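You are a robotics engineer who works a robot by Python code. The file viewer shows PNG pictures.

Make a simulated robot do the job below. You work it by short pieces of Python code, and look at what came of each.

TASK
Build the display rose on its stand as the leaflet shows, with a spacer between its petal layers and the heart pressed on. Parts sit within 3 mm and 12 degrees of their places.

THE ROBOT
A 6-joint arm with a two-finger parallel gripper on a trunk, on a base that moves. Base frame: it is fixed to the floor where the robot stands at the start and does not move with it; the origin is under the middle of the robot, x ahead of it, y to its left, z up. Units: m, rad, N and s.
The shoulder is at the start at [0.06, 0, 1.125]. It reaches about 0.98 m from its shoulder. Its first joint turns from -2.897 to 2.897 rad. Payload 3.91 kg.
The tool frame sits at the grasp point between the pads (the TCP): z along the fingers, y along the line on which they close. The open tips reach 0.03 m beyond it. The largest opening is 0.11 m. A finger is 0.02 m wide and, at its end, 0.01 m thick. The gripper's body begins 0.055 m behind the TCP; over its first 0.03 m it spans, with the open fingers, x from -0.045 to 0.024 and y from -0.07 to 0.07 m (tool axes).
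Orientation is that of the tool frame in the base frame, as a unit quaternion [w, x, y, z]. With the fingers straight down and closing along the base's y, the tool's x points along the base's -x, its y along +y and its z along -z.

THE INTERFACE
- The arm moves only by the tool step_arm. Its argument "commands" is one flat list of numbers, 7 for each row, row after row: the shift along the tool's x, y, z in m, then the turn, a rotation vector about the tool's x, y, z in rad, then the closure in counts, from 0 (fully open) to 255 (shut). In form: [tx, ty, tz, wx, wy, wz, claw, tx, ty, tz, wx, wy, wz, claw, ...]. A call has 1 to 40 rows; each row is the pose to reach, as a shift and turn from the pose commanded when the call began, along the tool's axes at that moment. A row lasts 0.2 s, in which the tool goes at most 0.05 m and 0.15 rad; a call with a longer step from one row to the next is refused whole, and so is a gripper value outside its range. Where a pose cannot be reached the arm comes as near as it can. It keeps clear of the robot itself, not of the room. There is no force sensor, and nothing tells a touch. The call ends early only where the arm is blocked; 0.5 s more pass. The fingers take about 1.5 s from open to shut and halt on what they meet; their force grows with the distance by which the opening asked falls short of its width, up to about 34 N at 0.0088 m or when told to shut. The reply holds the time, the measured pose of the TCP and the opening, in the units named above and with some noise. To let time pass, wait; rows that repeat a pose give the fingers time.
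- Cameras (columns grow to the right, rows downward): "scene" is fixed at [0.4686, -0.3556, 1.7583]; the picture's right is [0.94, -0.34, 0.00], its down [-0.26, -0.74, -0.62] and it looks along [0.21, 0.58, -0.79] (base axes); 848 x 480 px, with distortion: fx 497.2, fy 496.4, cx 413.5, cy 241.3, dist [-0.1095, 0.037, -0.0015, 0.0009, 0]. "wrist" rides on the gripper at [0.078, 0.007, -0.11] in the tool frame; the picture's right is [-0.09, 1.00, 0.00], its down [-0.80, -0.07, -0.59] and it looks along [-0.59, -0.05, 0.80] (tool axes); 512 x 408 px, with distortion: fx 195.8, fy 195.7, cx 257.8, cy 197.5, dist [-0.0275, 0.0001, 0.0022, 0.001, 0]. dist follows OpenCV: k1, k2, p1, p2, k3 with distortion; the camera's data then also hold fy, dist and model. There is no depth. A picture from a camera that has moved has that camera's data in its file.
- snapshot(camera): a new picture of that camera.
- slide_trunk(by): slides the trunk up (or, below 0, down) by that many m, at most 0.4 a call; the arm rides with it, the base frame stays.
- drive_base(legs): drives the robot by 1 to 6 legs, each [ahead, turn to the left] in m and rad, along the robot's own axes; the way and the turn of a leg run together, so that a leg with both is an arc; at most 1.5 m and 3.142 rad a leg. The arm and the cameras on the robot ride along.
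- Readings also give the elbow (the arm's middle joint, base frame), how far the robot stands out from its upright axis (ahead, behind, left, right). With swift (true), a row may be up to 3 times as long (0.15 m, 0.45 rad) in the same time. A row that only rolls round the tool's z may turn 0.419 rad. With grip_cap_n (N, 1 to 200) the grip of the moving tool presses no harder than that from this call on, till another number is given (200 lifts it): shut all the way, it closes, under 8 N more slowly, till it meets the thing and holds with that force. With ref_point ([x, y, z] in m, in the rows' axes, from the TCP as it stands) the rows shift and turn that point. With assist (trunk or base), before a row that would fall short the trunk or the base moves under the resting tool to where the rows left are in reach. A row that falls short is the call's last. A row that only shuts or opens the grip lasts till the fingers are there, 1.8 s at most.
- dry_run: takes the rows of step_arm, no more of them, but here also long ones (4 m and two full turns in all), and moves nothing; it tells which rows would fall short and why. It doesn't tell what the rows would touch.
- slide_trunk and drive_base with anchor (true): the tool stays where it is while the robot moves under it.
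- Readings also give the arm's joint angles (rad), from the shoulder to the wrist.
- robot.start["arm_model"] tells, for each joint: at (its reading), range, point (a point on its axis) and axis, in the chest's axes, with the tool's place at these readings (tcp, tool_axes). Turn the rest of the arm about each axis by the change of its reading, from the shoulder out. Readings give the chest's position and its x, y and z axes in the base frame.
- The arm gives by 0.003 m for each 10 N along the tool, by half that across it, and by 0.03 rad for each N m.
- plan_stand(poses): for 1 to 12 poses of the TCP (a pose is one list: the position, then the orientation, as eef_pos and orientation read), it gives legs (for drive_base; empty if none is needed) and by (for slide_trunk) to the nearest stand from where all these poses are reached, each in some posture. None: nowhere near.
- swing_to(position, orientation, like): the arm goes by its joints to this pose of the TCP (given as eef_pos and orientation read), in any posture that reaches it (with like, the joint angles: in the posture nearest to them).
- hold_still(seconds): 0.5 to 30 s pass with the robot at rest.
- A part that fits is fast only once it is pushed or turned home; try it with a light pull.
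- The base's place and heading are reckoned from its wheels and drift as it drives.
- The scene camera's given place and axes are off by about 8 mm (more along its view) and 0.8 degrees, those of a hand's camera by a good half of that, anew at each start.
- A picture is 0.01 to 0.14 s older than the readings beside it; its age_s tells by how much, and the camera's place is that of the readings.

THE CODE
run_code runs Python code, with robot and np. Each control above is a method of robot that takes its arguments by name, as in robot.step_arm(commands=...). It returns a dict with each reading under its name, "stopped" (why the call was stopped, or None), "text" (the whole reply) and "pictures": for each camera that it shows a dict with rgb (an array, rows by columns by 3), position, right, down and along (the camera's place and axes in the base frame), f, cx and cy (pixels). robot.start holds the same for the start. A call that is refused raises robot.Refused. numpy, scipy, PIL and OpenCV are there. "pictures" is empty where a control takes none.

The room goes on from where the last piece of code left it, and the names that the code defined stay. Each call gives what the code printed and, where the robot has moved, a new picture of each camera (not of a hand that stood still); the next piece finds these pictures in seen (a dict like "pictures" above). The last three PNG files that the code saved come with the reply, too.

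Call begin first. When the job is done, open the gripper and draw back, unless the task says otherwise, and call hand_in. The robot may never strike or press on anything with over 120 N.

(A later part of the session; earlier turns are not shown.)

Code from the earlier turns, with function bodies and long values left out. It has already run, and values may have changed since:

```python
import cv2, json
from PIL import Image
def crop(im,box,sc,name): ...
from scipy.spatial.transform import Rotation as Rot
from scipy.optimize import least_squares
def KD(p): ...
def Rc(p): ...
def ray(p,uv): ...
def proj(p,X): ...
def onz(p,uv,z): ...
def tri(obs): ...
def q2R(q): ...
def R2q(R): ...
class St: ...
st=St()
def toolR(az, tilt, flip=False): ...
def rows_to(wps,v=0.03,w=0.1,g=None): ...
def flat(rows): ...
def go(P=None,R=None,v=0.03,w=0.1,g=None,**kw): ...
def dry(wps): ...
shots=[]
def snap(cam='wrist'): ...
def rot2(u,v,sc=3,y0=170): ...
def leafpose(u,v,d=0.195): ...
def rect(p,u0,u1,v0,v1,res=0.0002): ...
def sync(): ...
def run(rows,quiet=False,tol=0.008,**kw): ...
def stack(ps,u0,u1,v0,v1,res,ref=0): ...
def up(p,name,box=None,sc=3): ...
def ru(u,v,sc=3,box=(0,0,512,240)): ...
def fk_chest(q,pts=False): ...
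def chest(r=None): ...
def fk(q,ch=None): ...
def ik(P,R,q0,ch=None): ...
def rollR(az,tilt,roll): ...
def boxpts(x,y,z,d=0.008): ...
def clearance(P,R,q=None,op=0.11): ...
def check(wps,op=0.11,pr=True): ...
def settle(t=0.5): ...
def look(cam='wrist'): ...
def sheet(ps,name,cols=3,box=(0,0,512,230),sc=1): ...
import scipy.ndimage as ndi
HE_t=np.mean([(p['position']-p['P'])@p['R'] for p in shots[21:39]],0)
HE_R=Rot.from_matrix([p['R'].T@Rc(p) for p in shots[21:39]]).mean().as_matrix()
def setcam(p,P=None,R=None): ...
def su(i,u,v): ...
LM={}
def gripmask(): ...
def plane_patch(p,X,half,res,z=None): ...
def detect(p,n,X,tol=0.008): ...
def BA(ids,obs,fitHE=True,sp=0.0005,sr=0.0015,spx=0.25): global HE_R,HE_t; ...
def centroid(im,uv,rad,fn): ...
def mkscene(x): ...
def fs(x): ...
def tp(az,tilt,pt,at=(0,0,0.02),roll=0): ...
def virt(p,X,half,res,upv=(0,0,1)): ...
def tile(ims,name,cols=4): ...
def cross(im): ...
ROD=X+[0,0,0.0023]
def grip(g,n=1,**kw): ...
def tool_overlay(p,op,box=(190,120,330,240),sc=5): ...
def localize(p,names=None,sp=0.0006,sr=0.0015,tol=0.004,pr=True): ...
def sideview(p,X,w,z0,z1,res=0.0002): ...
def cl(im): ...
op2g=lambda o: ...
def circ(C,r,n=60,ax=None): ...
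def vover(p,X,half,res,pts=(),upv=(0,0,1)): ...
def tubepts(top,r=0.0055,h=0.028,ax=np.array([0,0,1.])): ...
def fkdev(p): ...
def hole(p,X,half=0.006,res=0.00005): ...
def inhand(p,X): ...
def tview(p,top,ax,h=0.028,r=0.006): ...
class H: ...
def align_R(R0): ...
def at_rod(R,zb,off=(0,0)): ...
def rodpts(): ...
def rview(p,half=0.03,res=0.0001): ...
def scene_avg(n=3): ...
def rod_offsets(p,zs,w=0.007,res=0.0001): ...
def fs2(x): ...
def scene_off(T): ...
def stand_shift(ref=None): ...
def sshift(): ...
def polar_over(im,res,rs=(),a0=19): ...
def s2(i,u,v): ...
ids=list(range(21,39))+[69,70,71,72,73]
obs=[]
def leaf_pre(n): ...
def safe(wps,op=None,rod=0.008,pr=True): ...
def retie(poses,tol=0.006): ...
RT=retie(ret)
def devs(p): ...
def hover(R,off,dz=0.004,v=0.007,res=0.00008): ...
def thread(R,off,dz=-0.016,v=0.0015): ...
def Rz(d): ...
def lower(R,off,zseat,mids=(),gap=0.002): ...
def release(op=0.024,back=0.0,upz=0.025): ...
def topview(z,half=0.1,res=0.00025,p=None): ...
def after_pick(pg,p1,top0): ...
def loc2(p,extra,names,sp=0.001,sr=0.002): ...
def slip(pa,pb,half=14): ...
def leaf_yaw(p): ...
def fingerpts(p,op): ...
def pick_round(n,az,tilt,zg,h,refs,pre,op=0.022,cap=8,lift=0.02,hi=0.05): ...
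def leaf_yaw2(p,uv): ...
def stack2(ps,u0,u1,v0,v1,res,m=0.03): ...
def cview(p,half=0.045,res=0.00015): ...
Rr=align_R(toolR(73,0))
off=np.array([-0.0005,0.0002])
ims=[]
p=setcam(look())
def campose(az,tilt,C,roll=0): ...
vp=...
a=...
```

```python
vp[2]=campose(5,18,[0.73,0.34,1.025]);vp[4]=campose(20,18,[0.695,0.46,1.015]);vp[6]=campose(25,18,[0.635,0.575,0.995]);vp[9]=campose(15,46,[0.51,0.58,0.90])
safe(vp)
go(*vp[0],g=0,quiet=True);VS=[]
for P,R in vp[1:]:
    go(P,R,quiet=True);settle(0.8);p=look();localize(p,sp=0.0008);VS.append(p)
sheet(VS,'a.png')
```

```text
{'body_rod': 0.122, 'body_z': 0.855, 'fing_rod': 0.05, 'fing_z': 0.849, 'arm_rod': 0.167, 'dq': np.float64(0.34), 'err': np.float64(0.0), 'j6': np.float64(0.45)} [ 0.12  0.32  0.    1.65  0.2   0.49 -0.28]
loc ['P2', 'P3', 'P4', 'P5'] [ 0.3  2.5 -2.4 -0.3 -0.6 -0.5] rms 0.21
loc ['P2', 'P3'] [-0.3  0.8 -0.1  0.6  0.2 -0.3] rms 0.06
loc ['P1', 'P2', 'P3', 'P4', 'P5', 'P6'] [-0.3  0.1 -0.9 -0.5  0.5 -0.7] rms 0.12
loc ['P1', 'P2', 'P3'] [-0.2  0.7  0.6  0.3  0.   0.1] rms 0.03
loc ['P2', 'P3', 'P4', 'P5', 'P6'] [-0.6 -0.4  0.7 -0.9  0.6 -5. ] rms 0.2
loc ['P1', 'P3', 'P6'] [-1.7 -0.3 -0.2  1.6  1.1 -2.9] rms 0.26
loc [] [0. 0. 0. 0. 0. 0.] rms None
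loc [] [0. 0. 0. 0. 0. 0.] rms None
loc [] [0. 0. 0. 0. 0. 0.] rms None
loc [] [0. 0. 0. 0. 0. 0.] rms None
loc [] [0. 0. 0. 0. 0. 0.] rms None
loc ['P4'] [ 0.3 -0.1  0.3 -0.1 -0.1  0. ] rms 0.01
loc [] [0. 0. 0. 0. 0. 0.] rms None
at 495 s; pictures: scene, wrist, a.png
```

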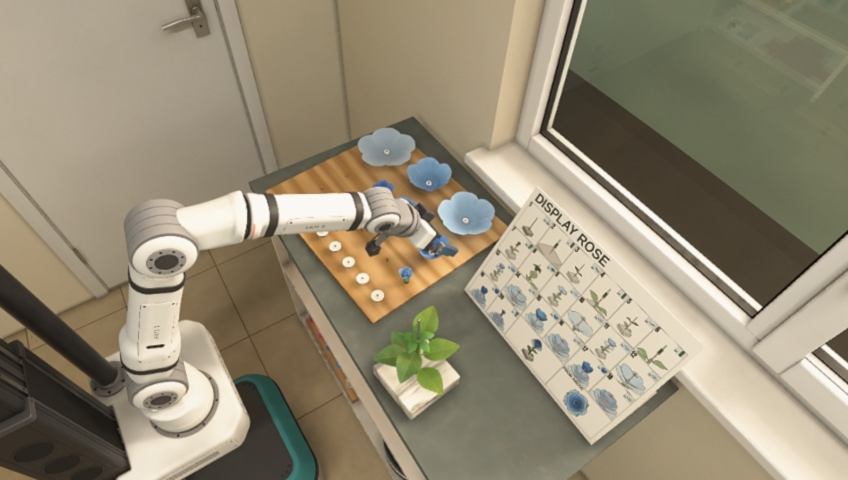

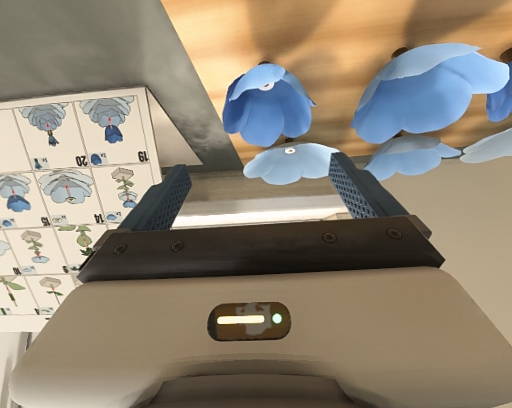

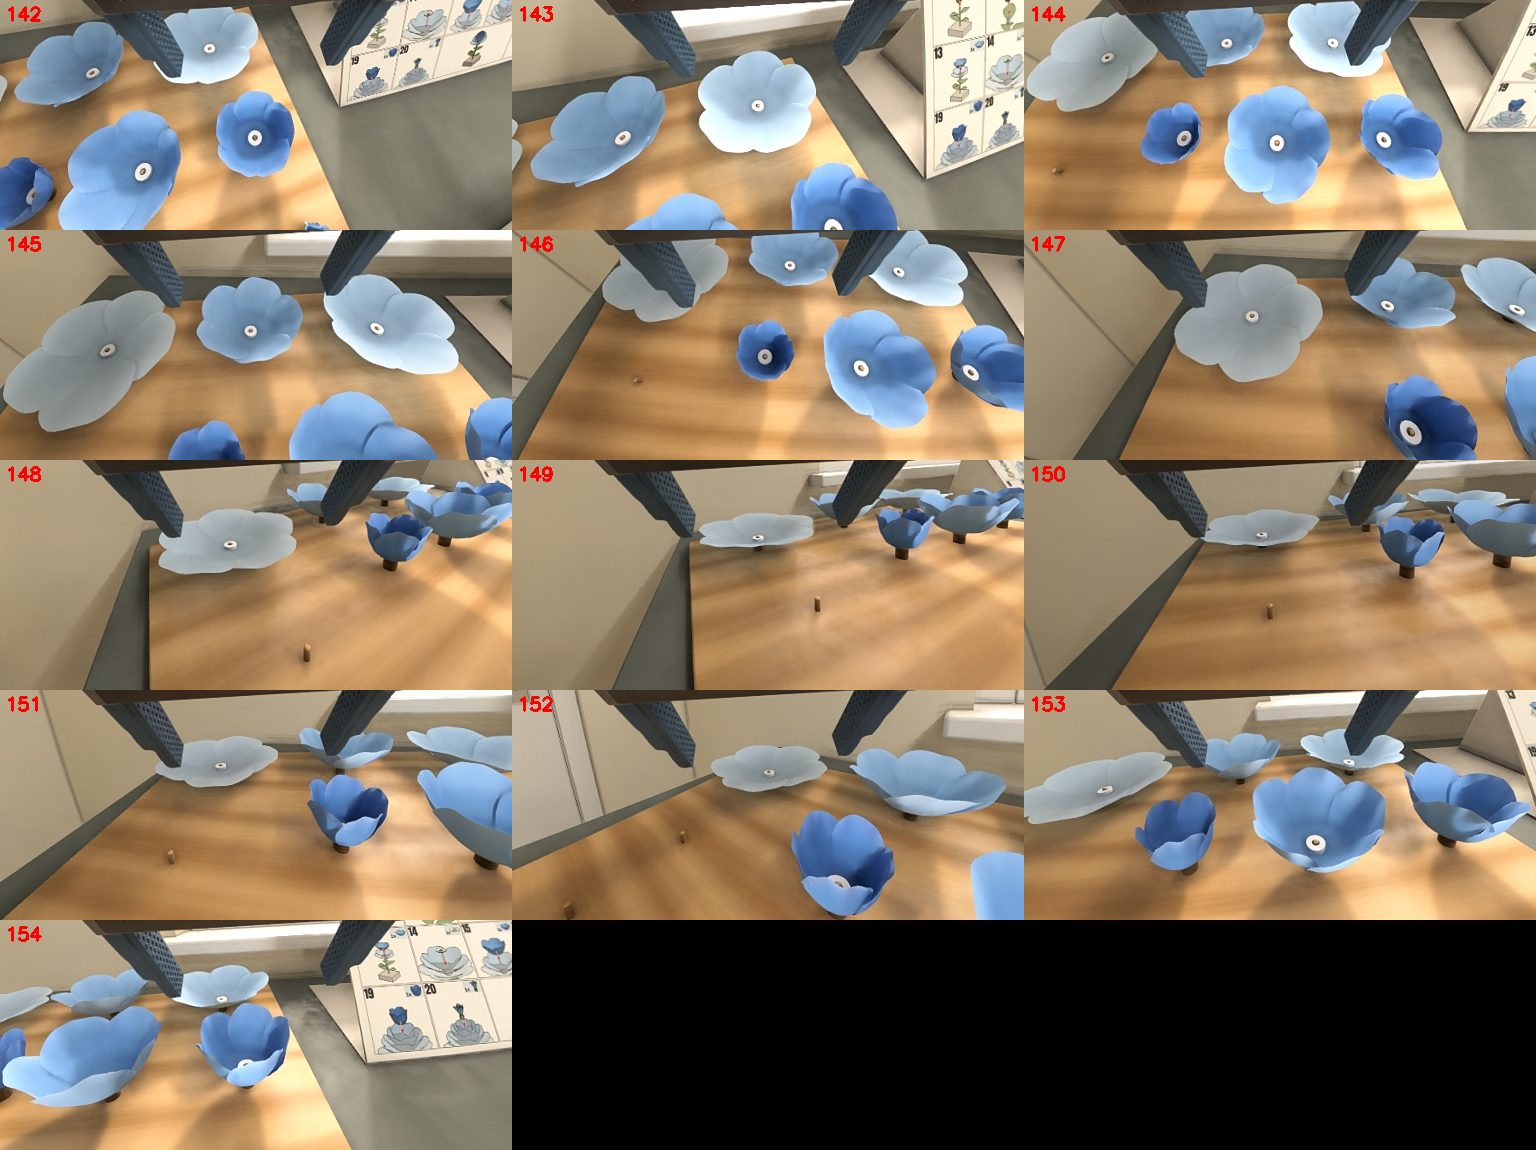

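```python
LMall=dict(LM);LMall.update(T1=np.array([0.6071,0.4717,0.8158]),T2=np.array([0.6233,0.4244,0.8158]),T3=np.array([0.6395,0.3772,0.8159]),cal=np.array([0.6446,0.3155,0.81]),L1=np.array([0.4844,0.5673,0.8016]),L2=np.array([0.5603,0.5931,0.8015]),L3=np.array([0.636,0.619,0.8016]))
LM=LMall;LM['P5'][2]=0.806
ids2=ids+[p['id'] for p in VS[:6]]+[153]+[p['id'] for p in RT]
obs2=list(obs)
for i in ids2[len(ids):]:
    for n,X in LM.items():
        if n[0] in 'sP':
            r=detect(shots[i],n,X,0.005)
            if r is not None: obs2.append((i,n,r[0],r[1]))
HEsave=(HE_t.copy(),HE_R.copy())
res,d=BA(ids2,obs2,fitHE=False,sp=0.0007)
print([(o[0],o[1],r.round(1)) for o,r in zip(obs2,res) if np.abs(r).max()>0.4])
for n in ['T1','T2','T3','cal','L1','L2','L3']: LM.pop(n)
for n in LM: print(n,LM[n],sum(o[1]==n for o in obs2))
def gridside(p,n,w=0.09,res=0.00025):
    im=sideview(p,LM[n],w,0.78,0.87,res).copy()
    for z in np.arange(0.79,0.87,0.01):
        for r in np.arange(-0.08,0.081,0.01):
            cv2.circle(im,(int(round((r+w)/res)),int(round((0.87-z)/res))),1,(255,0,0) if abs(r)>1e-6 and abs(z-0.8)>1e-6 else (255,255,0),-1)
    d=LM[n]-p['position'];cv2.putText(im,'%s #%d az%.0f el%.0f d%.2f'%(n,p['id'],np.degrees(np.arctan2(d[1],d[0])),np.degrees(np.arctan2(p['position'][2]-0.825,np.hypot(*d[:2]))),np.hypot(*d[:2])),(5,18),0,0.55,(255,255,255),1)
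    return im[:360,:720]
cands={}
for n in ['P1','P2','P3','P4','P5','P6']:
    c=[]
    for p in shots[21:]:
        if p['cam']!='wrist' or 'tP' not in p: continue
        d=LM[n]-p['position'];uv=proj(p,LM[n]+[0,0,0.02])[0]
        if d@p['along']>0.1 and 30<uv[0]<480 and 10<uv[1]<215 and np.linalg.norm(d)<0.45: c.append((round(float(np.degrees(np.arctan2(p['position'][2]-0.825,np.hypot(*d[:2]))))),p['id'],round(float(np.linalg.norm(d)),2),uv.round().astype(int).tolist()))
    cands[n]=sorted(c)[:9];print(n,cands[n])
```

```text
n 203 rms px 0.094 HE [-0.  0.  0. -0. -0.  0.] sd [0. 0. 0. 0. 0. 0.] pose sd [0.0005 0.0006 0.0005 0.0007 0.0004 0.0015]
[(147, 'P1', array([0. , 0.4]))]
s1 [0.6033 0.2201 0.8039] 14
s2 [0.5846 0.2749 0.8038] 16
s3 [0.5657 0.3296 0.8037] 16
s4 [0.547  0.3844 0.8033] 15
s5 [0.5282 0.4393 0.8031] 14
P1 [0.7632 0.6614 0.8059] 8
P2 [0.8745 0.3573 0.8057] 12
P3 [0.8327 0.5084 0.8054] 11
P4 [0.7264 0.4015 0.8056] 16
P5 [0.759  0.2913 0.806 ] 6
P6 [0.7034 0.4995 0.8053] 6
P1 [(7, 56, 0.42, [395, 208]), (8, 91, 0.39, [367, 208]), (8, 110, 0.38, [323, 212]), (13, 121, 0.2, [448, 190]), (13, 122, 0.2, [449, 190]), (15, 59, 0.43, [388, 178]), (15, 72, 0.31, [260, 193]), (15, 94, 0.41, [361, 182]), (15, 149, 0.28, [266, 167])]
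P2 [(10, 150, 0.44, [79, 189]), (12, 33, 0.43, [207, 200]), (13, 34, 0.43, [266, 193]), (15, 94, 0.4, [188, 194]), (15, 113, 0.42, [145, 193]), (17, 59, 0.39, [213, 190]), (17, 151, 0.37, [38, 169]), (21, 53, 0.43, [215, 190]), (21, 54, 0.43, [215, 190])]
P3 [(4, 83, 0.43, [470, 213]), (4, 84, 0.43, [468, 213]), (6, 82, 0.44, [466, 203]), (8, 56, 0.37, [298, 214]), (8, 100, 0.39, [414, 203]), (10, 123, 0.34, [362, 214]), (11, 149, 0.38, [180, 183]), (12, 33, 0.42, [281, 196]), (12, 85, 0.45, [457, 177])]
P4 [(7, 82, 0.41, [360, 215]), (8, 100, 0.39, [317, 215]), (12, 85, 0.42, [355, 193]), (12, 103, 0.39, [321, 199]), (12, 110, 0.26, [167, 203]), (12, 149, 0.36, [64, 175]), (13, 56, 0.24, [258, 200]), (13, 91, 0.25, [217, 203]), (14, 73, 0.38, [107, 208])]
P5 [(10, 110, 0.32, [65, 207]), (11, 91, 0.29, [125, 208]), (12, 56, 0.27, [163, 205]), (16, 33, 0.32, [163, 184]), (19, 34, 0.31, [243, 176]), (19, 113, 0.33, [69, 166]), (20, 94, 0.31, [129, 169]), (23, 59, 0.29, [166, 163]), (28, 53, 0.33, [175, 161])]
P6 [(6, 83, 0.33, [402, 215]), (6, 84, 0.33, [400, 215]), (7, 57, 0.26, [342, 214]), (8, 58, 0.26, [342, 213]), (8, 82, 0.33, [399, 203]), (8, 93, 0.25, [300, 214]), (10, 100, 0.3, [340, 203]), (12, 56, 0.26, [339, 197]), (13, 91, 0.25, [299, 199])]
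at 495 s; pictures: none, as the robot has not moved
```

```python
tile([gridside(shots[i],n) for n,i in [('P1',72),('P1',149),('P1',121),('P1',91),('P2',33),('P2',151),('P3',149),('P3',33)]],'a.png',2)
tile([gridside(shots[i],n) for n,i in [('P4',56),('P4',149),('P4',91),('P5',56),('P5',91),('P6',56),('P6',91),('P6',149)]],'b.png',2)
```

```text
at 495 s; pictures: a.png, b.png
```

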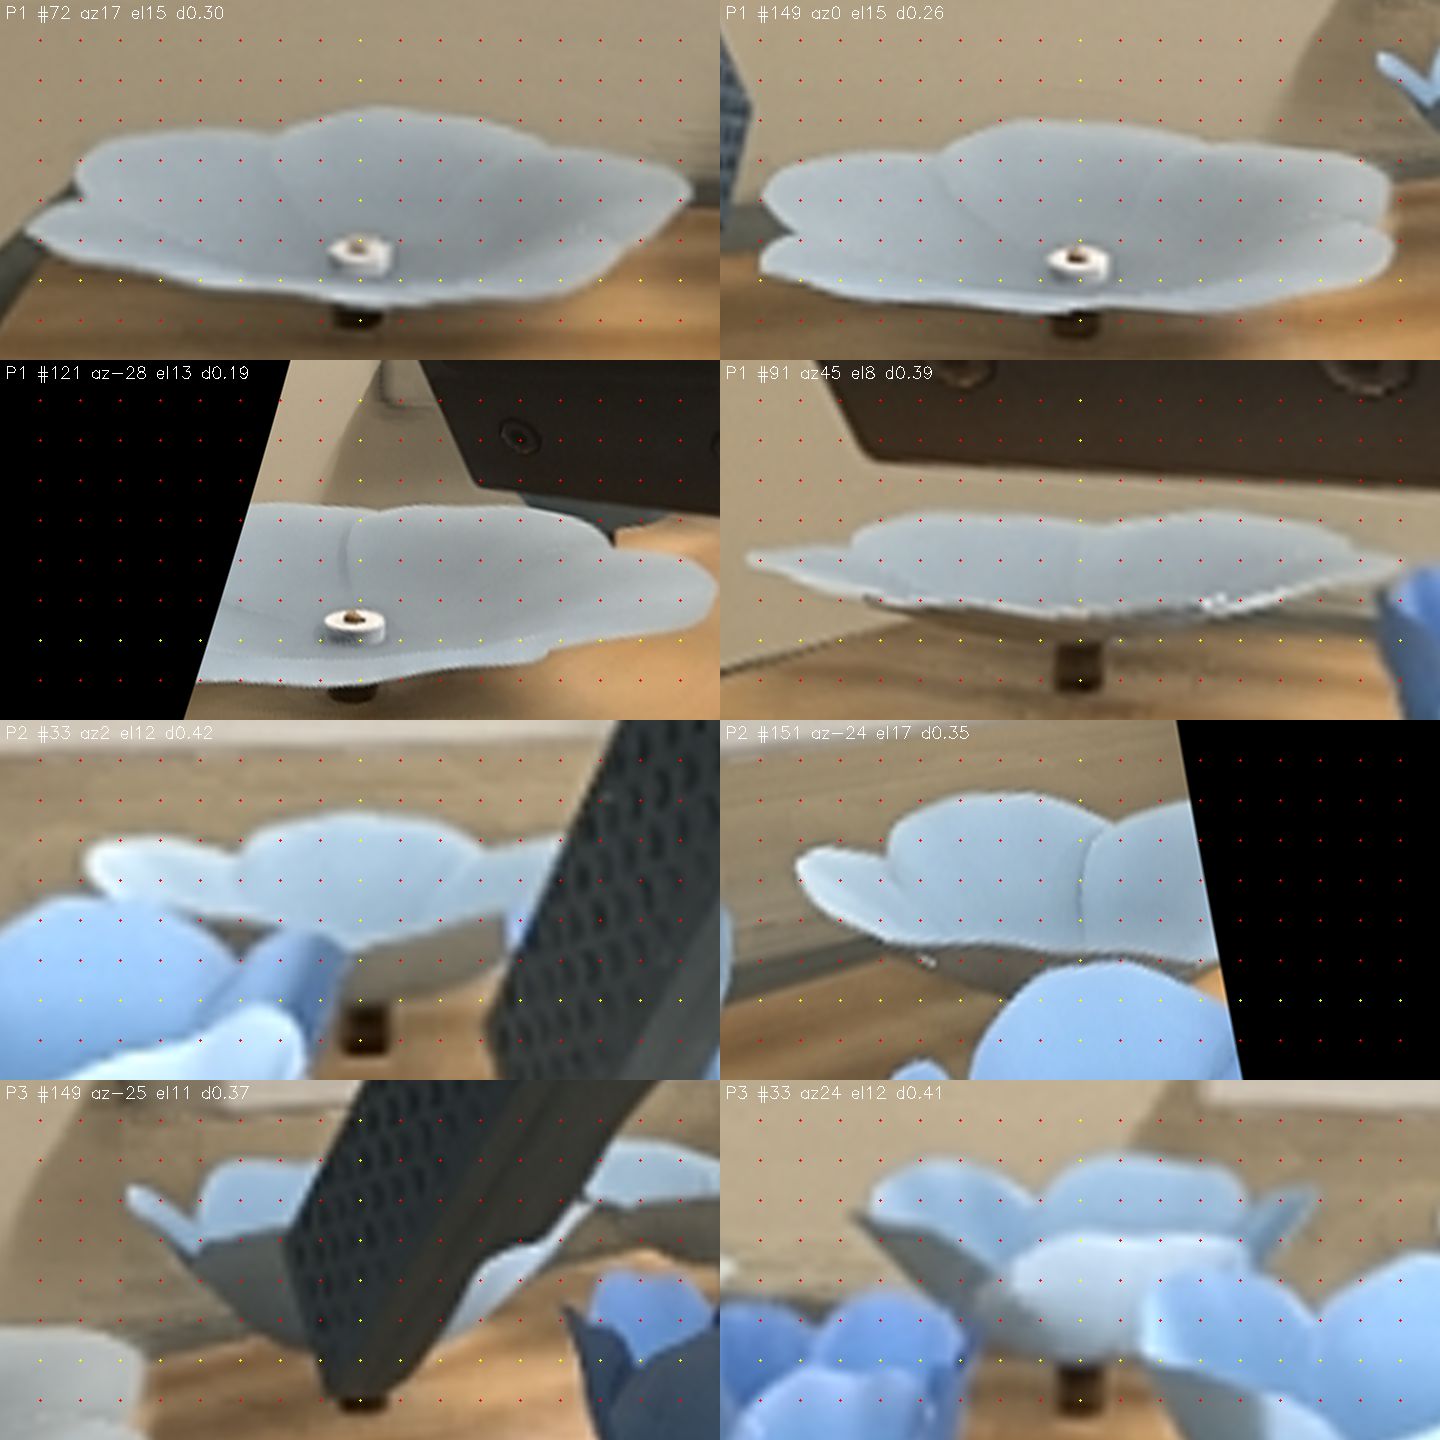

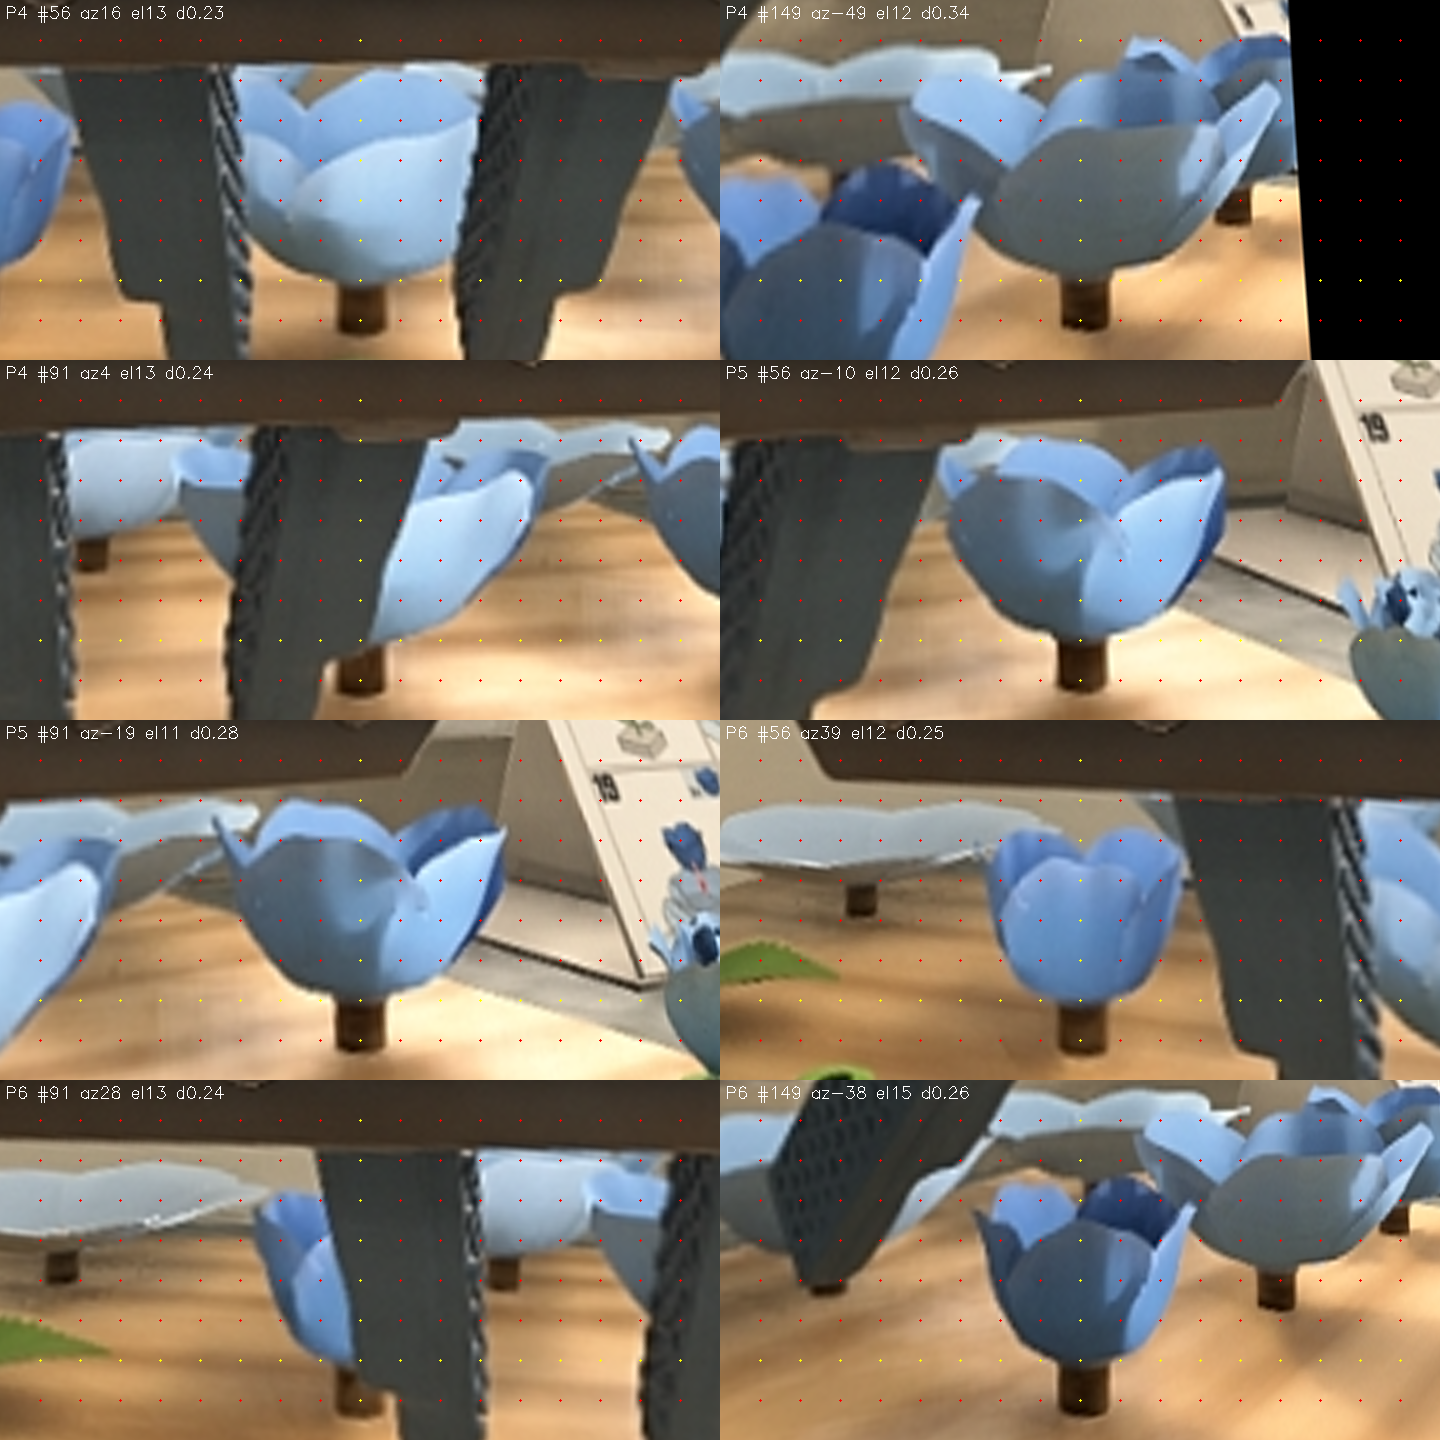

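```python
pt=dict(shots[56]);setcam(pt,np.zeros(3),np.eye(3))
for uv in [(105,231),(408,216),(79,277),(444,260),(85,283),(440,267),(65,298),(460,282),(10,392),(510,362)]:
    o_,d_=ray(pt,uv);print(uv,[ (o_+d_*(x-o_[0])/d_[0]).round(4) for x in (0.024,0.03,0.035)])
def hubview(p,n,half=0.02,res=0.0001):
    T=LM[n];return vover(p,T,half,res,[np.vstack([circ(T,0.0076,24),circ(T,0.0026,12)]),circ(T-[0,0,0.0035],0.0076,24)])
tile([hubview(shots[i],n) for n,i in [('P1',148),('P1',151),('P1',152),('P2',153),('P2',154),('P4',153),('P3',147),('P5',154)]],'a.png',4)
def spview(p,n,res=0.0001):
    im=sideview(p,LM[n],0.022,0.785,0.815,res).copy()
    for z in np.arange(0.79,0.815,0.005):
        for r in np.arange(-0.02,0.021,0.005): cv2.circle(im,(int(round((r+0.022)/res)),int(round((0.815-z)/res))),1,(255,0,0) if abs(z-0.8)>1e-6 else (0,0,255),-1)
    return im[:300,:440]
tile([spview(shots[i],n) for n,i in [('s5',81),('s4',81),('s5',82),('s2',56),('s3',33),('s2',33)]],'b.png',3)
crop(shots[82]['rgb'][::-1,::-1],(200,190,300,260),10,'c.png')
```

```text
(105, 231) [array([ 0.024 , -0.0568, -0.0561]), array([ 0.03  , -0.0492, -0.0625]), array([ 0.035 , -0.0428, -0.0678])]
(408, 216) [array([ 0.024 ,  0.0546, -0.0572]), array([ 0.03  ,  0.0486, -0.0634]), array([ 0.035 ,  0.0436, -0.0686])]
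(79, 277) [array([ 0.024 , -0.0525, -0.0756]), array([ 0.03  , -0.0453, -0.0796]), array([ 0.035 , -0.0394, -0.0829])]
(444, 260) [array([ 0.024 ,  0.0536, -0.0754]), array([ 0.03  ,  0.0477, -0.0794]), array([ 0.035 ,  0.0429, -0.0827])]
(85, 283) [array([ 0.024 , -0.0489, -0.0777]), array([ 0.03  , -0.0422, -0.0814]), array([ 0.035 , -0.0366, -0.0845])]
(440, 267) [array([ 0.024 ,  0.051 , -0.0775]), array([ 0.03  ,  0.0455, -0.0812]), array([ 0.035 ,  0.0408, -0.0843])]
(65, 298) [array([ 0.024 , -0.0518, -0.0821]), array([ 0.03  , -0.0447, -0.0852]), array([ 0.035 , -0.0388, -0.0879])]
(460, 282) [array([ 0.024 ,  0.0528, -0.0819]), array([ 0.03  ,  0.0471, -0.0851]), array([ 0.035 ,  0.0423, -0.0878])]
(10, 392) [array([ 0.024 , -0.0484, -0.1017]), array([ 0.03  , -0.0418, -0.1024]), array([ 0.035 , -0.0363, -0.1031])]
(510, 362) [array([ 0.024 ,  0.0497, -0.0982]), array([ 0.03  ,  0.0443, -0.0994]), array([ 0.035 ,  0.0398, -0.1004])]
at 495 s; pictures: a.png, b.png, c.png
```

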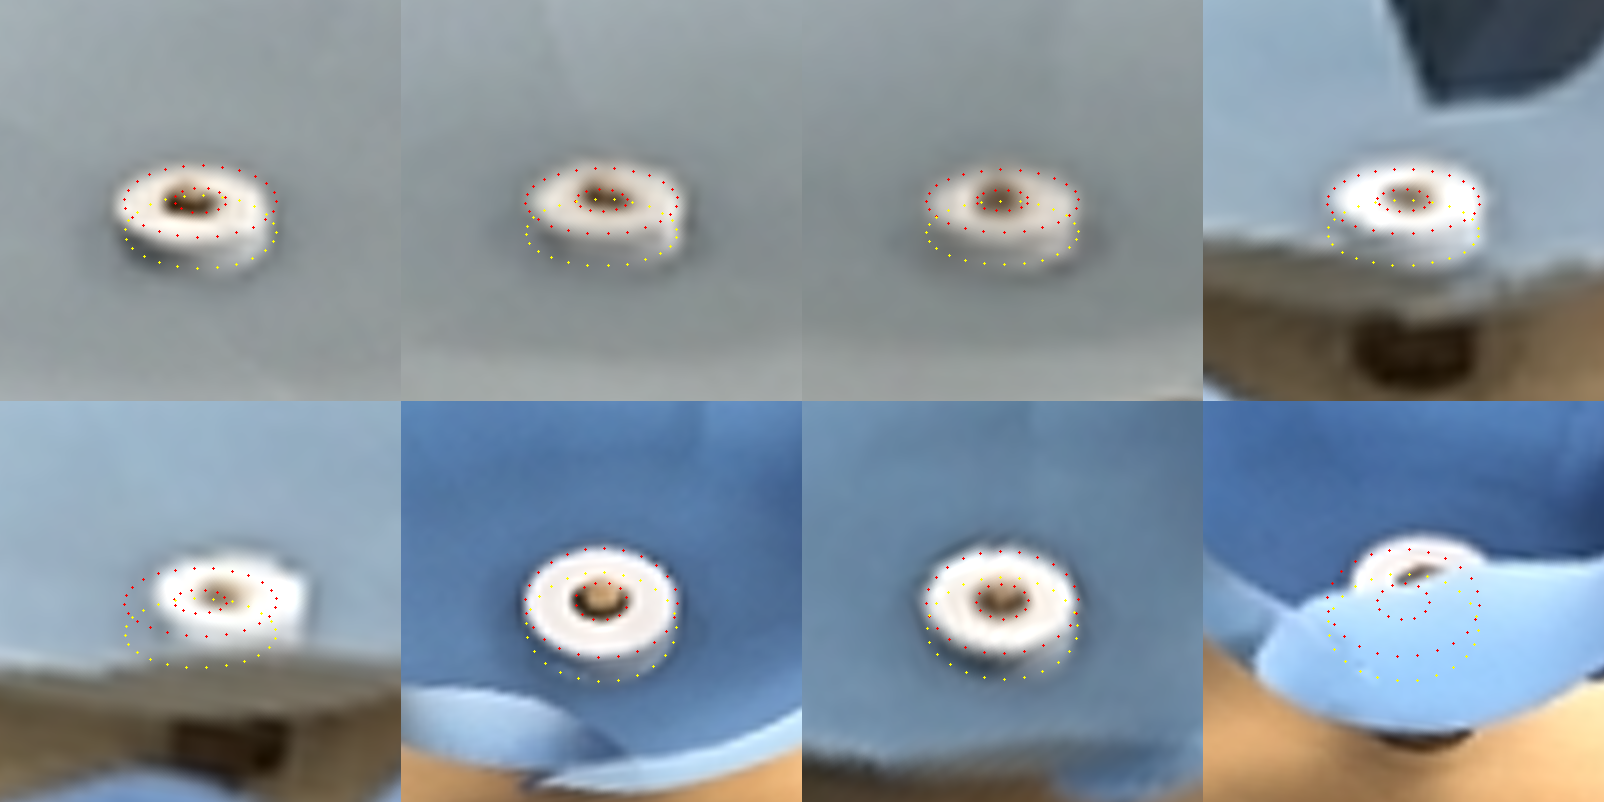

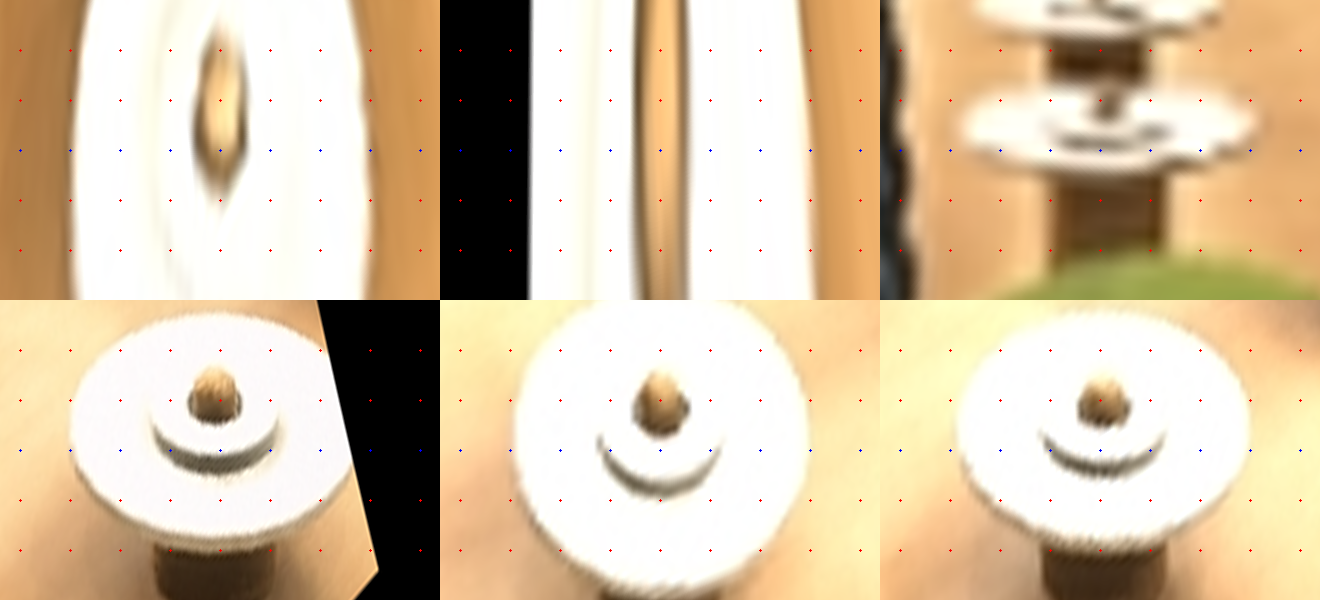

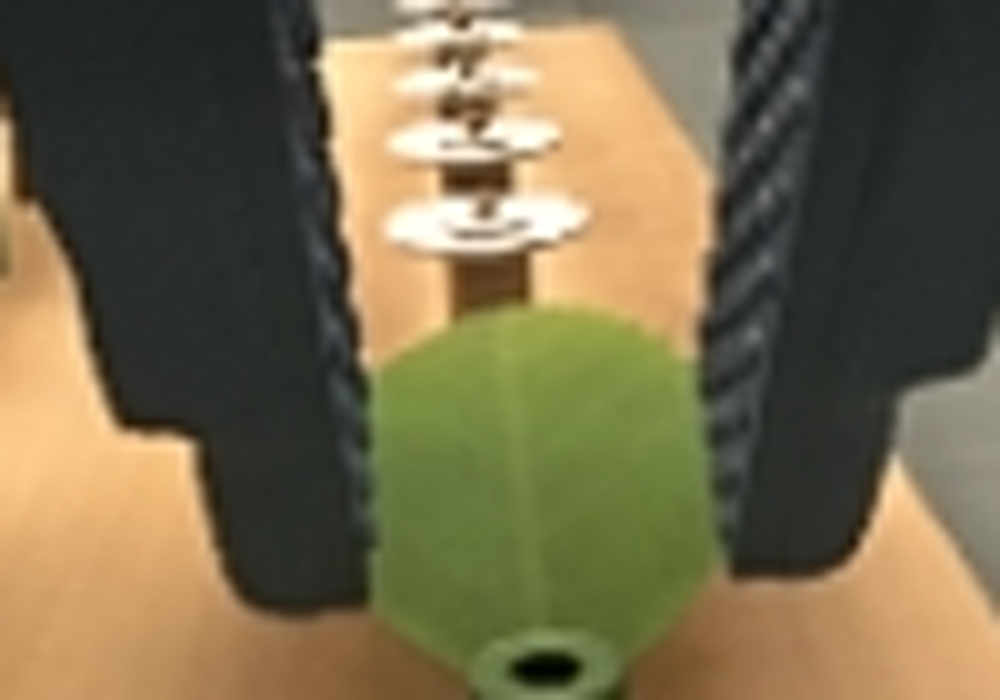

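```python
BODY=np.vstack([boxpts((-.045,.024),(-.058,.058),(-.085,-.055)),boxpts((-.045,.035),(-.058,.058),(-.135,-.085)),boxpts((-.05,.05),(-.055,.055),(-.25,-.135),0.015),boxpts((.055,.105),(-.018,.032),(-.145,-.095))])
w=[(st.P+[-0.03,0.02,0.08],toolR(15,25)),([0.62,0.36,1.02],toolR(15,0))]
safe(w);run(rows_to(w),quiet=True)
r=robot.slide_trunk(by=0.17,anchor=True);st.last=r;print(r['text'])
r=robot.drive_base(legs=[[0.075,0]],anchor=True);st.last=r;print(r['text'])
r=settle(2.0);print(np.array(r['eef_pos'])-st.P,np.degrees(Rot.from_matrix(q2R(r['orientation'])@st.R.T).as_rotvec()))
```

```text
{'body_rod': 0.177, 'body_z': 0.948, 'fing_rod': 0.215, 'fing_z': 0.901, 'arm_rod': 0.184, 'dq': np.float64(0.19), 'err': np.float64(0.0), 'j6': np.float64(0.67)} [-0.1   0.34  0.    1.17  0.    1.63  0.08]
time: 499.8
eef_pos: [0.6207, 0.3607, 1.0194]
orientation: [0.001, -0.131, 0.991, 0.0]
opening: 0.1098
joint angles: [-0.094, 0.375, 0.0, 1.583, 0.002, 1.183, 0.072]
elbow: [0.287, 0.2412, 1.3277]
trunk travel left (down, up): [-0.395, 0.215]
robot x, y, heading: [0.0551, 0.1692, 0.239]
stands out: [0.642, 0.26, 0.263, 0.263]
chest position: [0.056, 0.1675, 0.9707]
chest axes: [[0.9709, 0.2395, -0.0002], [-0.2395, 0.9709, 0.0], [0.0002, 0.0001, 1.0]]
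time: 502.0
eef_pos: [0.6226, 0.3602, 1.02]
orientation: [0.001, -0.131, 0.991, 0.0]
opening: 0.1098
joint angles: [-0.108, 0.197, 0.0, 1.836, 0.002, 1.11, 0.086]
elbow: [0.2977, 0.2387, 1.3534]
trunk travel left (down, up): [-0.396, 0.214]
robot x, y, heading: [0.1298, 0.1874, 0.243]
stands out: [0.566, 0.26, 0.263, 0.263]
chest position: [0.1274, 0.1864, 0.9705]
chest axes: [[0.971, 0.2391, 0.0003], [-0.2391, 0.971, 0.0], [-0.0003, -0.0001, 1.0]]
[ 0.003   0.0003 -0.0001] [ 0.015  -0.1137  0.0605]
at 504 s; pictures: scene, wrist
```

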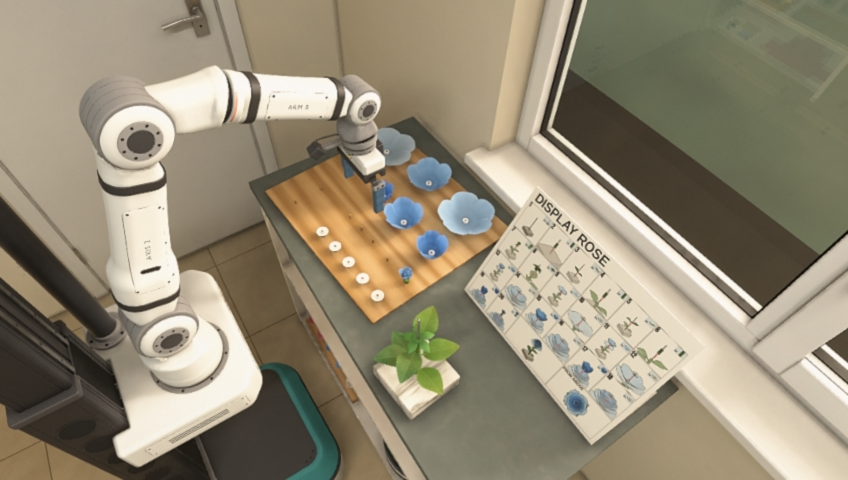

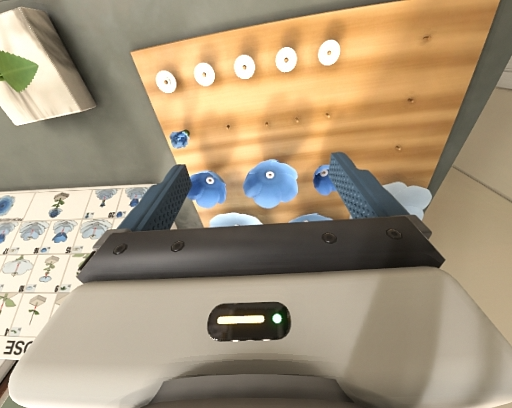

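```python
ret=[([0.60,0.30,0.93],toolR(15,0)),([0.60,0.40,0.93],toolR(-20,0)),([0.74,0.47,0.97],toolR(30,0)),([0.76,0.37,0.97],toolR(0,0)),([0.72,0.33,0.99],toolR(50,5)),([0.62,0.27,0.98],toolR(20,0))]
safe(ret);RT=retie(ret,tol=0.007)
FKB=np.mean([p['tP']-fk(p['q'],p['chest'])[0] for p in RT],0);RDB=np.mean([p['tP']-p['P'] for p in RT],0);print(FKB,RDB)
rp=[([0.6,0.2,1.1],toolR(10,0)),tp(-15,0,ROD,(0.005,0,0.045)),tp(40,0,ROD,(0.005,0,0.045)),tp(-70,0,ROD,(0.005,0,0.045)),tp(-20,25,ROD,(0.01,0,0.045))]
safe(rp);go(*rp[0],quiet=True);RS2=[]
for P,R in rp[1:]:
    go(P,R,quiet=True);settle(0.8);p=setcam(look());devs(p);RS2.append(p)
tile([vover(p,ROD-[0,0,0.0023],0.012,0.00006,[rodpts()[:8]]) for p in RS2],'a.png',4)
tile([vover(p,np.r_[ROD[:2],0.968],0.02,0.0001,[circ(np.r_[ROD[:2],0.968],0.011,24)]) for p in RS2],'b.png',4)
```

```text
{'body_rod': 0.19, 'body_z': 0.985, 'fing_rod': 0.185, 'fing_z': 0.9, 'arm_rod': 0.234, 'dq': np.float64(0.12), 'err': np.float64(0.0), 'j6': np.float64(0.84)} [ 0.08  0.18  0.    1.97  0.    0.99 -0.19]
loc ['s1', 's2', 's3', 's4', 's5'] [ 3.  -0.7  0.  -0.9 -1.2 -0.8] rms 0.05
loc ['s1', 's2', 's3', 's4', 's5', 'P1', 'P4'] [ 3.6 -0.1 -0.8 -5.  -1.   1.6] rms 0.37
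loc ['P2', 'P3', 'P4', 'P5', 'P6'] [ 3.5  0.1 -0.5 -1.4 -1.3  0.5] rms 0.05
loc ['P1', 'P2', 'P4', 'P5', 'P6'] [ 4.3 -0.2 -0.5  4.2 -1.2 -0.3] rms 0.05
loc ['s4', 's5', 'P2', 'P3', 'P4', 'P5'] [ 2.6  0.3 -0.   0.3 -1.5  2. ] rms 0.06
loc ['s1', 's2', 's3', 's4', 's5', 'P4', 'P5'] [ 3.4  0.2  0.7 -0.4 -5.8 -1.5] rms 0.05
frame shift [ 3.5 -0.1 -0.4 -0.7 -1.9  0.2] rms 1.24
  read-cmd [-0.8 -0.8 -0.5] [0.7 1.9 2.9]
  read-cmd [-1.4  0.7 -0.8] [-3.3  2.6  5.1]
  read-cmd [-1.  -0.1  0.4] [-0.7 -0.5  0.1]
  read-cmd [ 0.6 -0.3  0. ] [ 2.7  3.9 -0.2]
  read-cmd [-2.1 -0.1 -1. ] [4.6 0.5 3.5]
  read-cmd [-0.6 -1.1  0.8] [ 0.7  1.9 -1.5]
[ 0.002   0.0004 -0.0001] [0.0009 0.0003 0.0002]
{'body_rod': 0.1, 'body_z': 1.059, 'fing_rod': 0.021, 'fing_z': 0.974, 'arm_rod': 0.19, 'dq': np.float64(0.12), 'err': np.float64(0.0), 'j6': np.float64(0.75)} [ 0.66 -0.05  0.    2.01  0.04  0.75 -0.09]
dev fk [-0.1  0.3 -1.8] read [-0.   0.9 -1.6]
dev fk [ 1.2 -0.3 -0.7] read [ 0.1 -0.2 -0.8]
dev fk [ 1.3 -0.4 -1.6] read [ 0.4 -0.1 -0.8]
dev fk [ 0.1  0.1 -2.3] read [ 0.2 -1.3 -1.2]
at 535 s; pictures: scene, wrist, a.png, b.png
```

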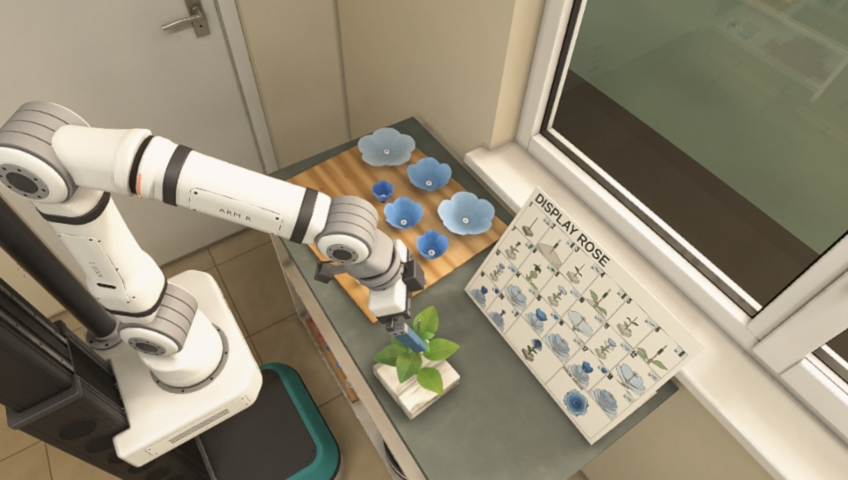

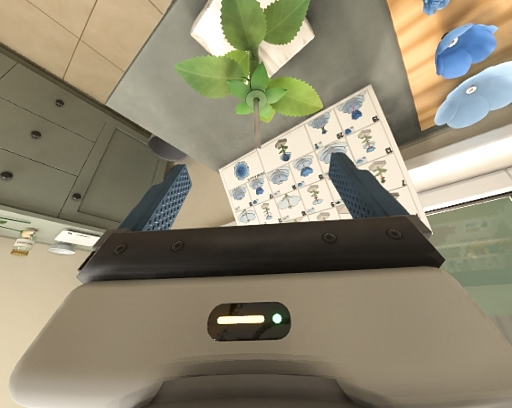

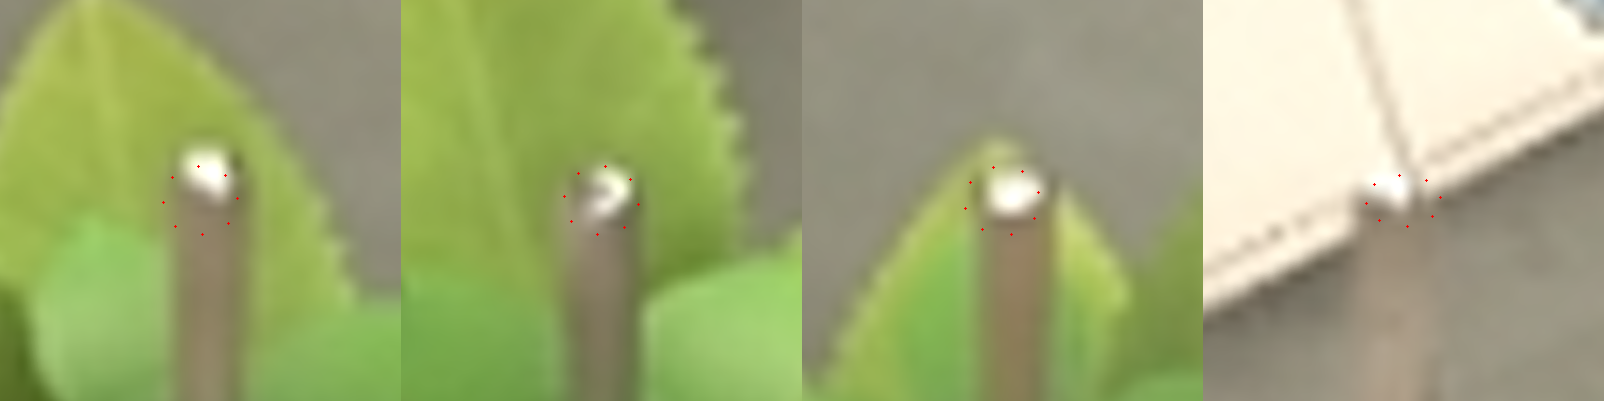

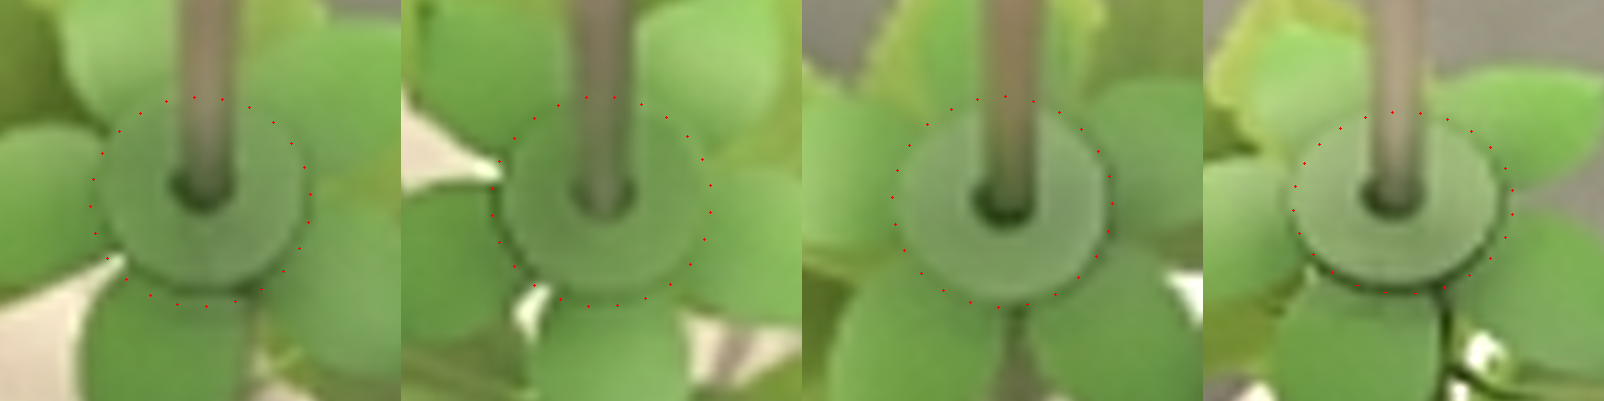

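```python
def hubfit(p,T,a=None,r=0.0076,half=0.014,res=0.0001):
    # centre of the dark hole inside the white ring, seen on the hub's top plane
    im,W,UV=plane_patch(p,T,half,res);f=cv2.GaussianBlur(im.astype(float),(0,0),1.5)[...,2];c=f.shape[0]//2;k=45
    sub=f[c-k:c+k,c-k:c+k];j=np.unravel_index(sub.argmin(),sub.shape);j=(j[0]+c-k,j[1]+c-k)
    hi=np.percentile(f[c-65:c+65,c-65:c+65],80);lab,_=ndi.label(f<hi-0.4*(hi-f[j]));m=ndi.binary_fill_holes(lab==lab[j])
    return W[m].mean(0),np.sqrt(m.sum()/np.pi)*res
def hview(p,T,half=0.025,res=0.0001):
    return vover(p,T,half,res,[np.vstack([circ(T,0.0076,24),circ(T,0.003,12)])],-p['tR'][:,0])
R=toolR(14,0);n='P1'
P=np.r_[LM[n][:2],LM[n][2]+0.03+0.008]
wps=[(st.P+[0,0,0.03],st.R),([0.62,0.22,1.1],toolR(0,10)),([0.72,0.58,0.97],R),(P+[0,0,0.04],R),(P,R)]
safe(wps);run(rows_to(wps[:-1],g=op2g(0.0205)),quiet=True);go(P,R,v=0.008,quiet=True);settle(1.0);p=look();x=localize(p,sp=0.001);devs(p)
setcam(p);X,r=hubfit(p,LM[n]);print(X-LM[n],r)
Image.fromarray(hview(p,LM[n],res=0.00006)).save('a.png')
```

```text
{'body_rod': 0.114, 'body_z': 0.899, 'fing_rod': 0.046, 'fing_z': 0.814, 'arm_rod': 0.204, 'dq': np.float64(0.12), 'err': np.float64(0.0), 'j6': np.float64(0.79)} [-0.43  1.1   0.    0.76  0.    1.28  0.43]
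loc [] [0. 0. 0. 0. 0. 0.] rms None
dev fk [-1.6  1.1 -2.2] read [-1.2 -0.2 -1.3]
[0.0027 0.0002 0.    ] 0.0030549706811864403
at 544 s; pictures: scene, wrist, a.png
```

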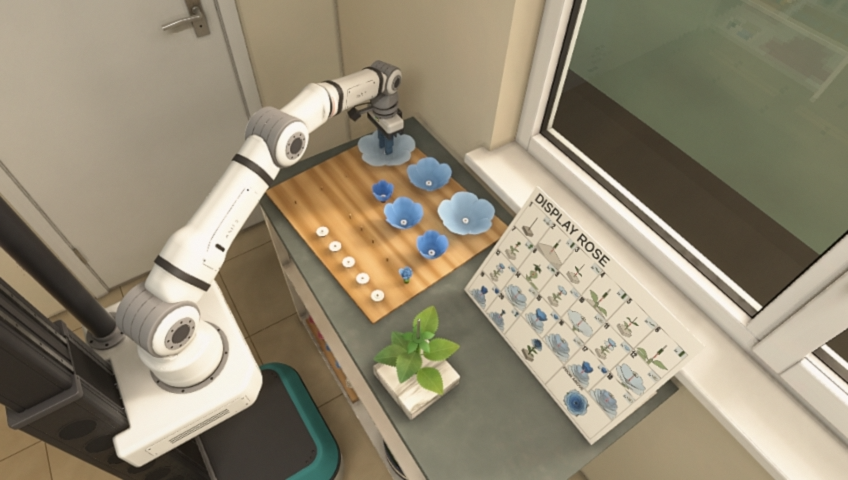

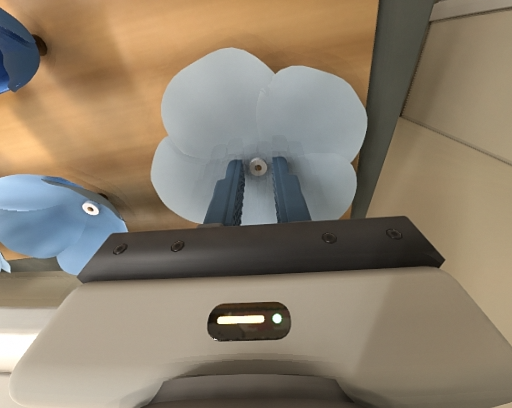

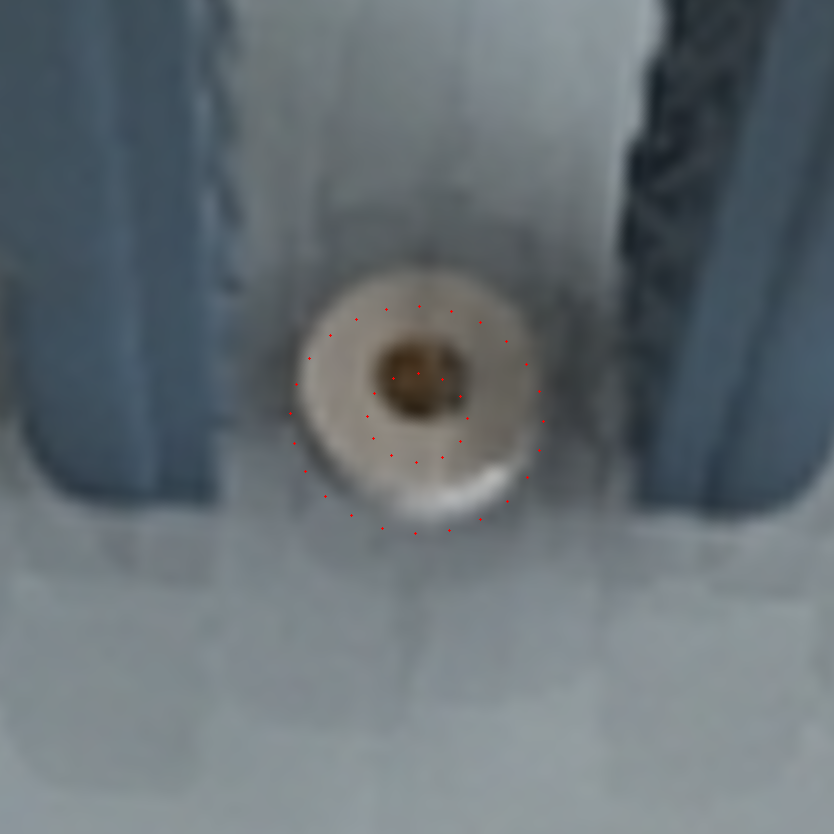

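```python
def loch(p,names,prior=None,sp=0.0008):
    setcam(p);ob=[(m,proj(p,hubfit(p,LM[m])[0])[0]) for m in names];x0=np.zeros(3) if prior is None else prior
    def f(x):
        setcam(p,p['cP']+x[:3],Rot.from_rotvec(x[3:]).as_matrix()@p['cR'])
        return np.concatenate([(proj(p,LM[m])[0]-uv)/0.25 for m,uv in ob]+[(x[:3]-x0)/sp,x[3:]/0.002])
    o=least_squares(f,np.zeros(6),x_scale=0.001,loss='soft_l1',f_scale=2);r=f(o.x);print('loch',(o.x*1000).round(1),r[:-6].round(1),'hub in tool',(((LM[names[0]]-p['tP'])@p['tR'])*1000).round(1),ob[0][1].round(2));return o.x
x=loch(p,['P1','P3'],devs(p))
P[:2]-=x[:2]*0.9
for z in (0.8085,0.807,0.8058,0.8046):
    P[2]=z+0.03;go(P,R,v=0.002,quiet=True);settle(1.0);p=look();x=loch(p,['P1','P3'],devs(p))
Image.fromarray(hview(p,LM[n],res=0.00006)).save('a.png')
```

```text
dev fk [-1.6  1.1 -2.2] read [-1.2 -0.2 -1.3]
loch [-1.3  0.1 -2.7  1.2  0.6 -0.6] [-0.3  0.2  0.2 -0.5] hub in tool [-1.3 -0.4 35.3] [257.51 167.58]
dev fk [-0.3  0.3 -1.6] read [-0.3 -0.9 -1.3]
loch [-7.2  6.6  3.7 -2.9 -0.9  0.2] [ 1.5 -0.8 -0.8  0.9] hub in tool [-4.2 -7.6 36.4] [248.72 170.98]
dev fk [-1.4  1.3 -1.2] read [ 0.6  0.3 -0.4]
loch [-7.2  6.7  3.1 -2.  -0.7 -1.1] [ 1.6 -0.3 -0.9  0.3] hub in tool [-4.2 -7.8 34.3] [248.42 172.13]
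dev fk [-1.3  1.5 -1.9] read [-0.3  0.9 -1.1]
loch [-7.   6.6  3.4 -2.5 -0.8 -0.5] [ 1.5 -0.6 -0.9  0.6] hub in tool [-4.  -7.7 33.3] [248.48 172.48]
dev fk [-0.6  0.2 -0.1] read [-0.5  0.5 -0.1]
loch [-7.   6.4  4.2 -2.6 -0.9 -0.3] [ 1.5 -0.6 -0.8  0.7] hub in tool [-4.2 -7.5 32.9] [248.7  172.87]
at 551 s; pictures: scene, wrist, a.png
```

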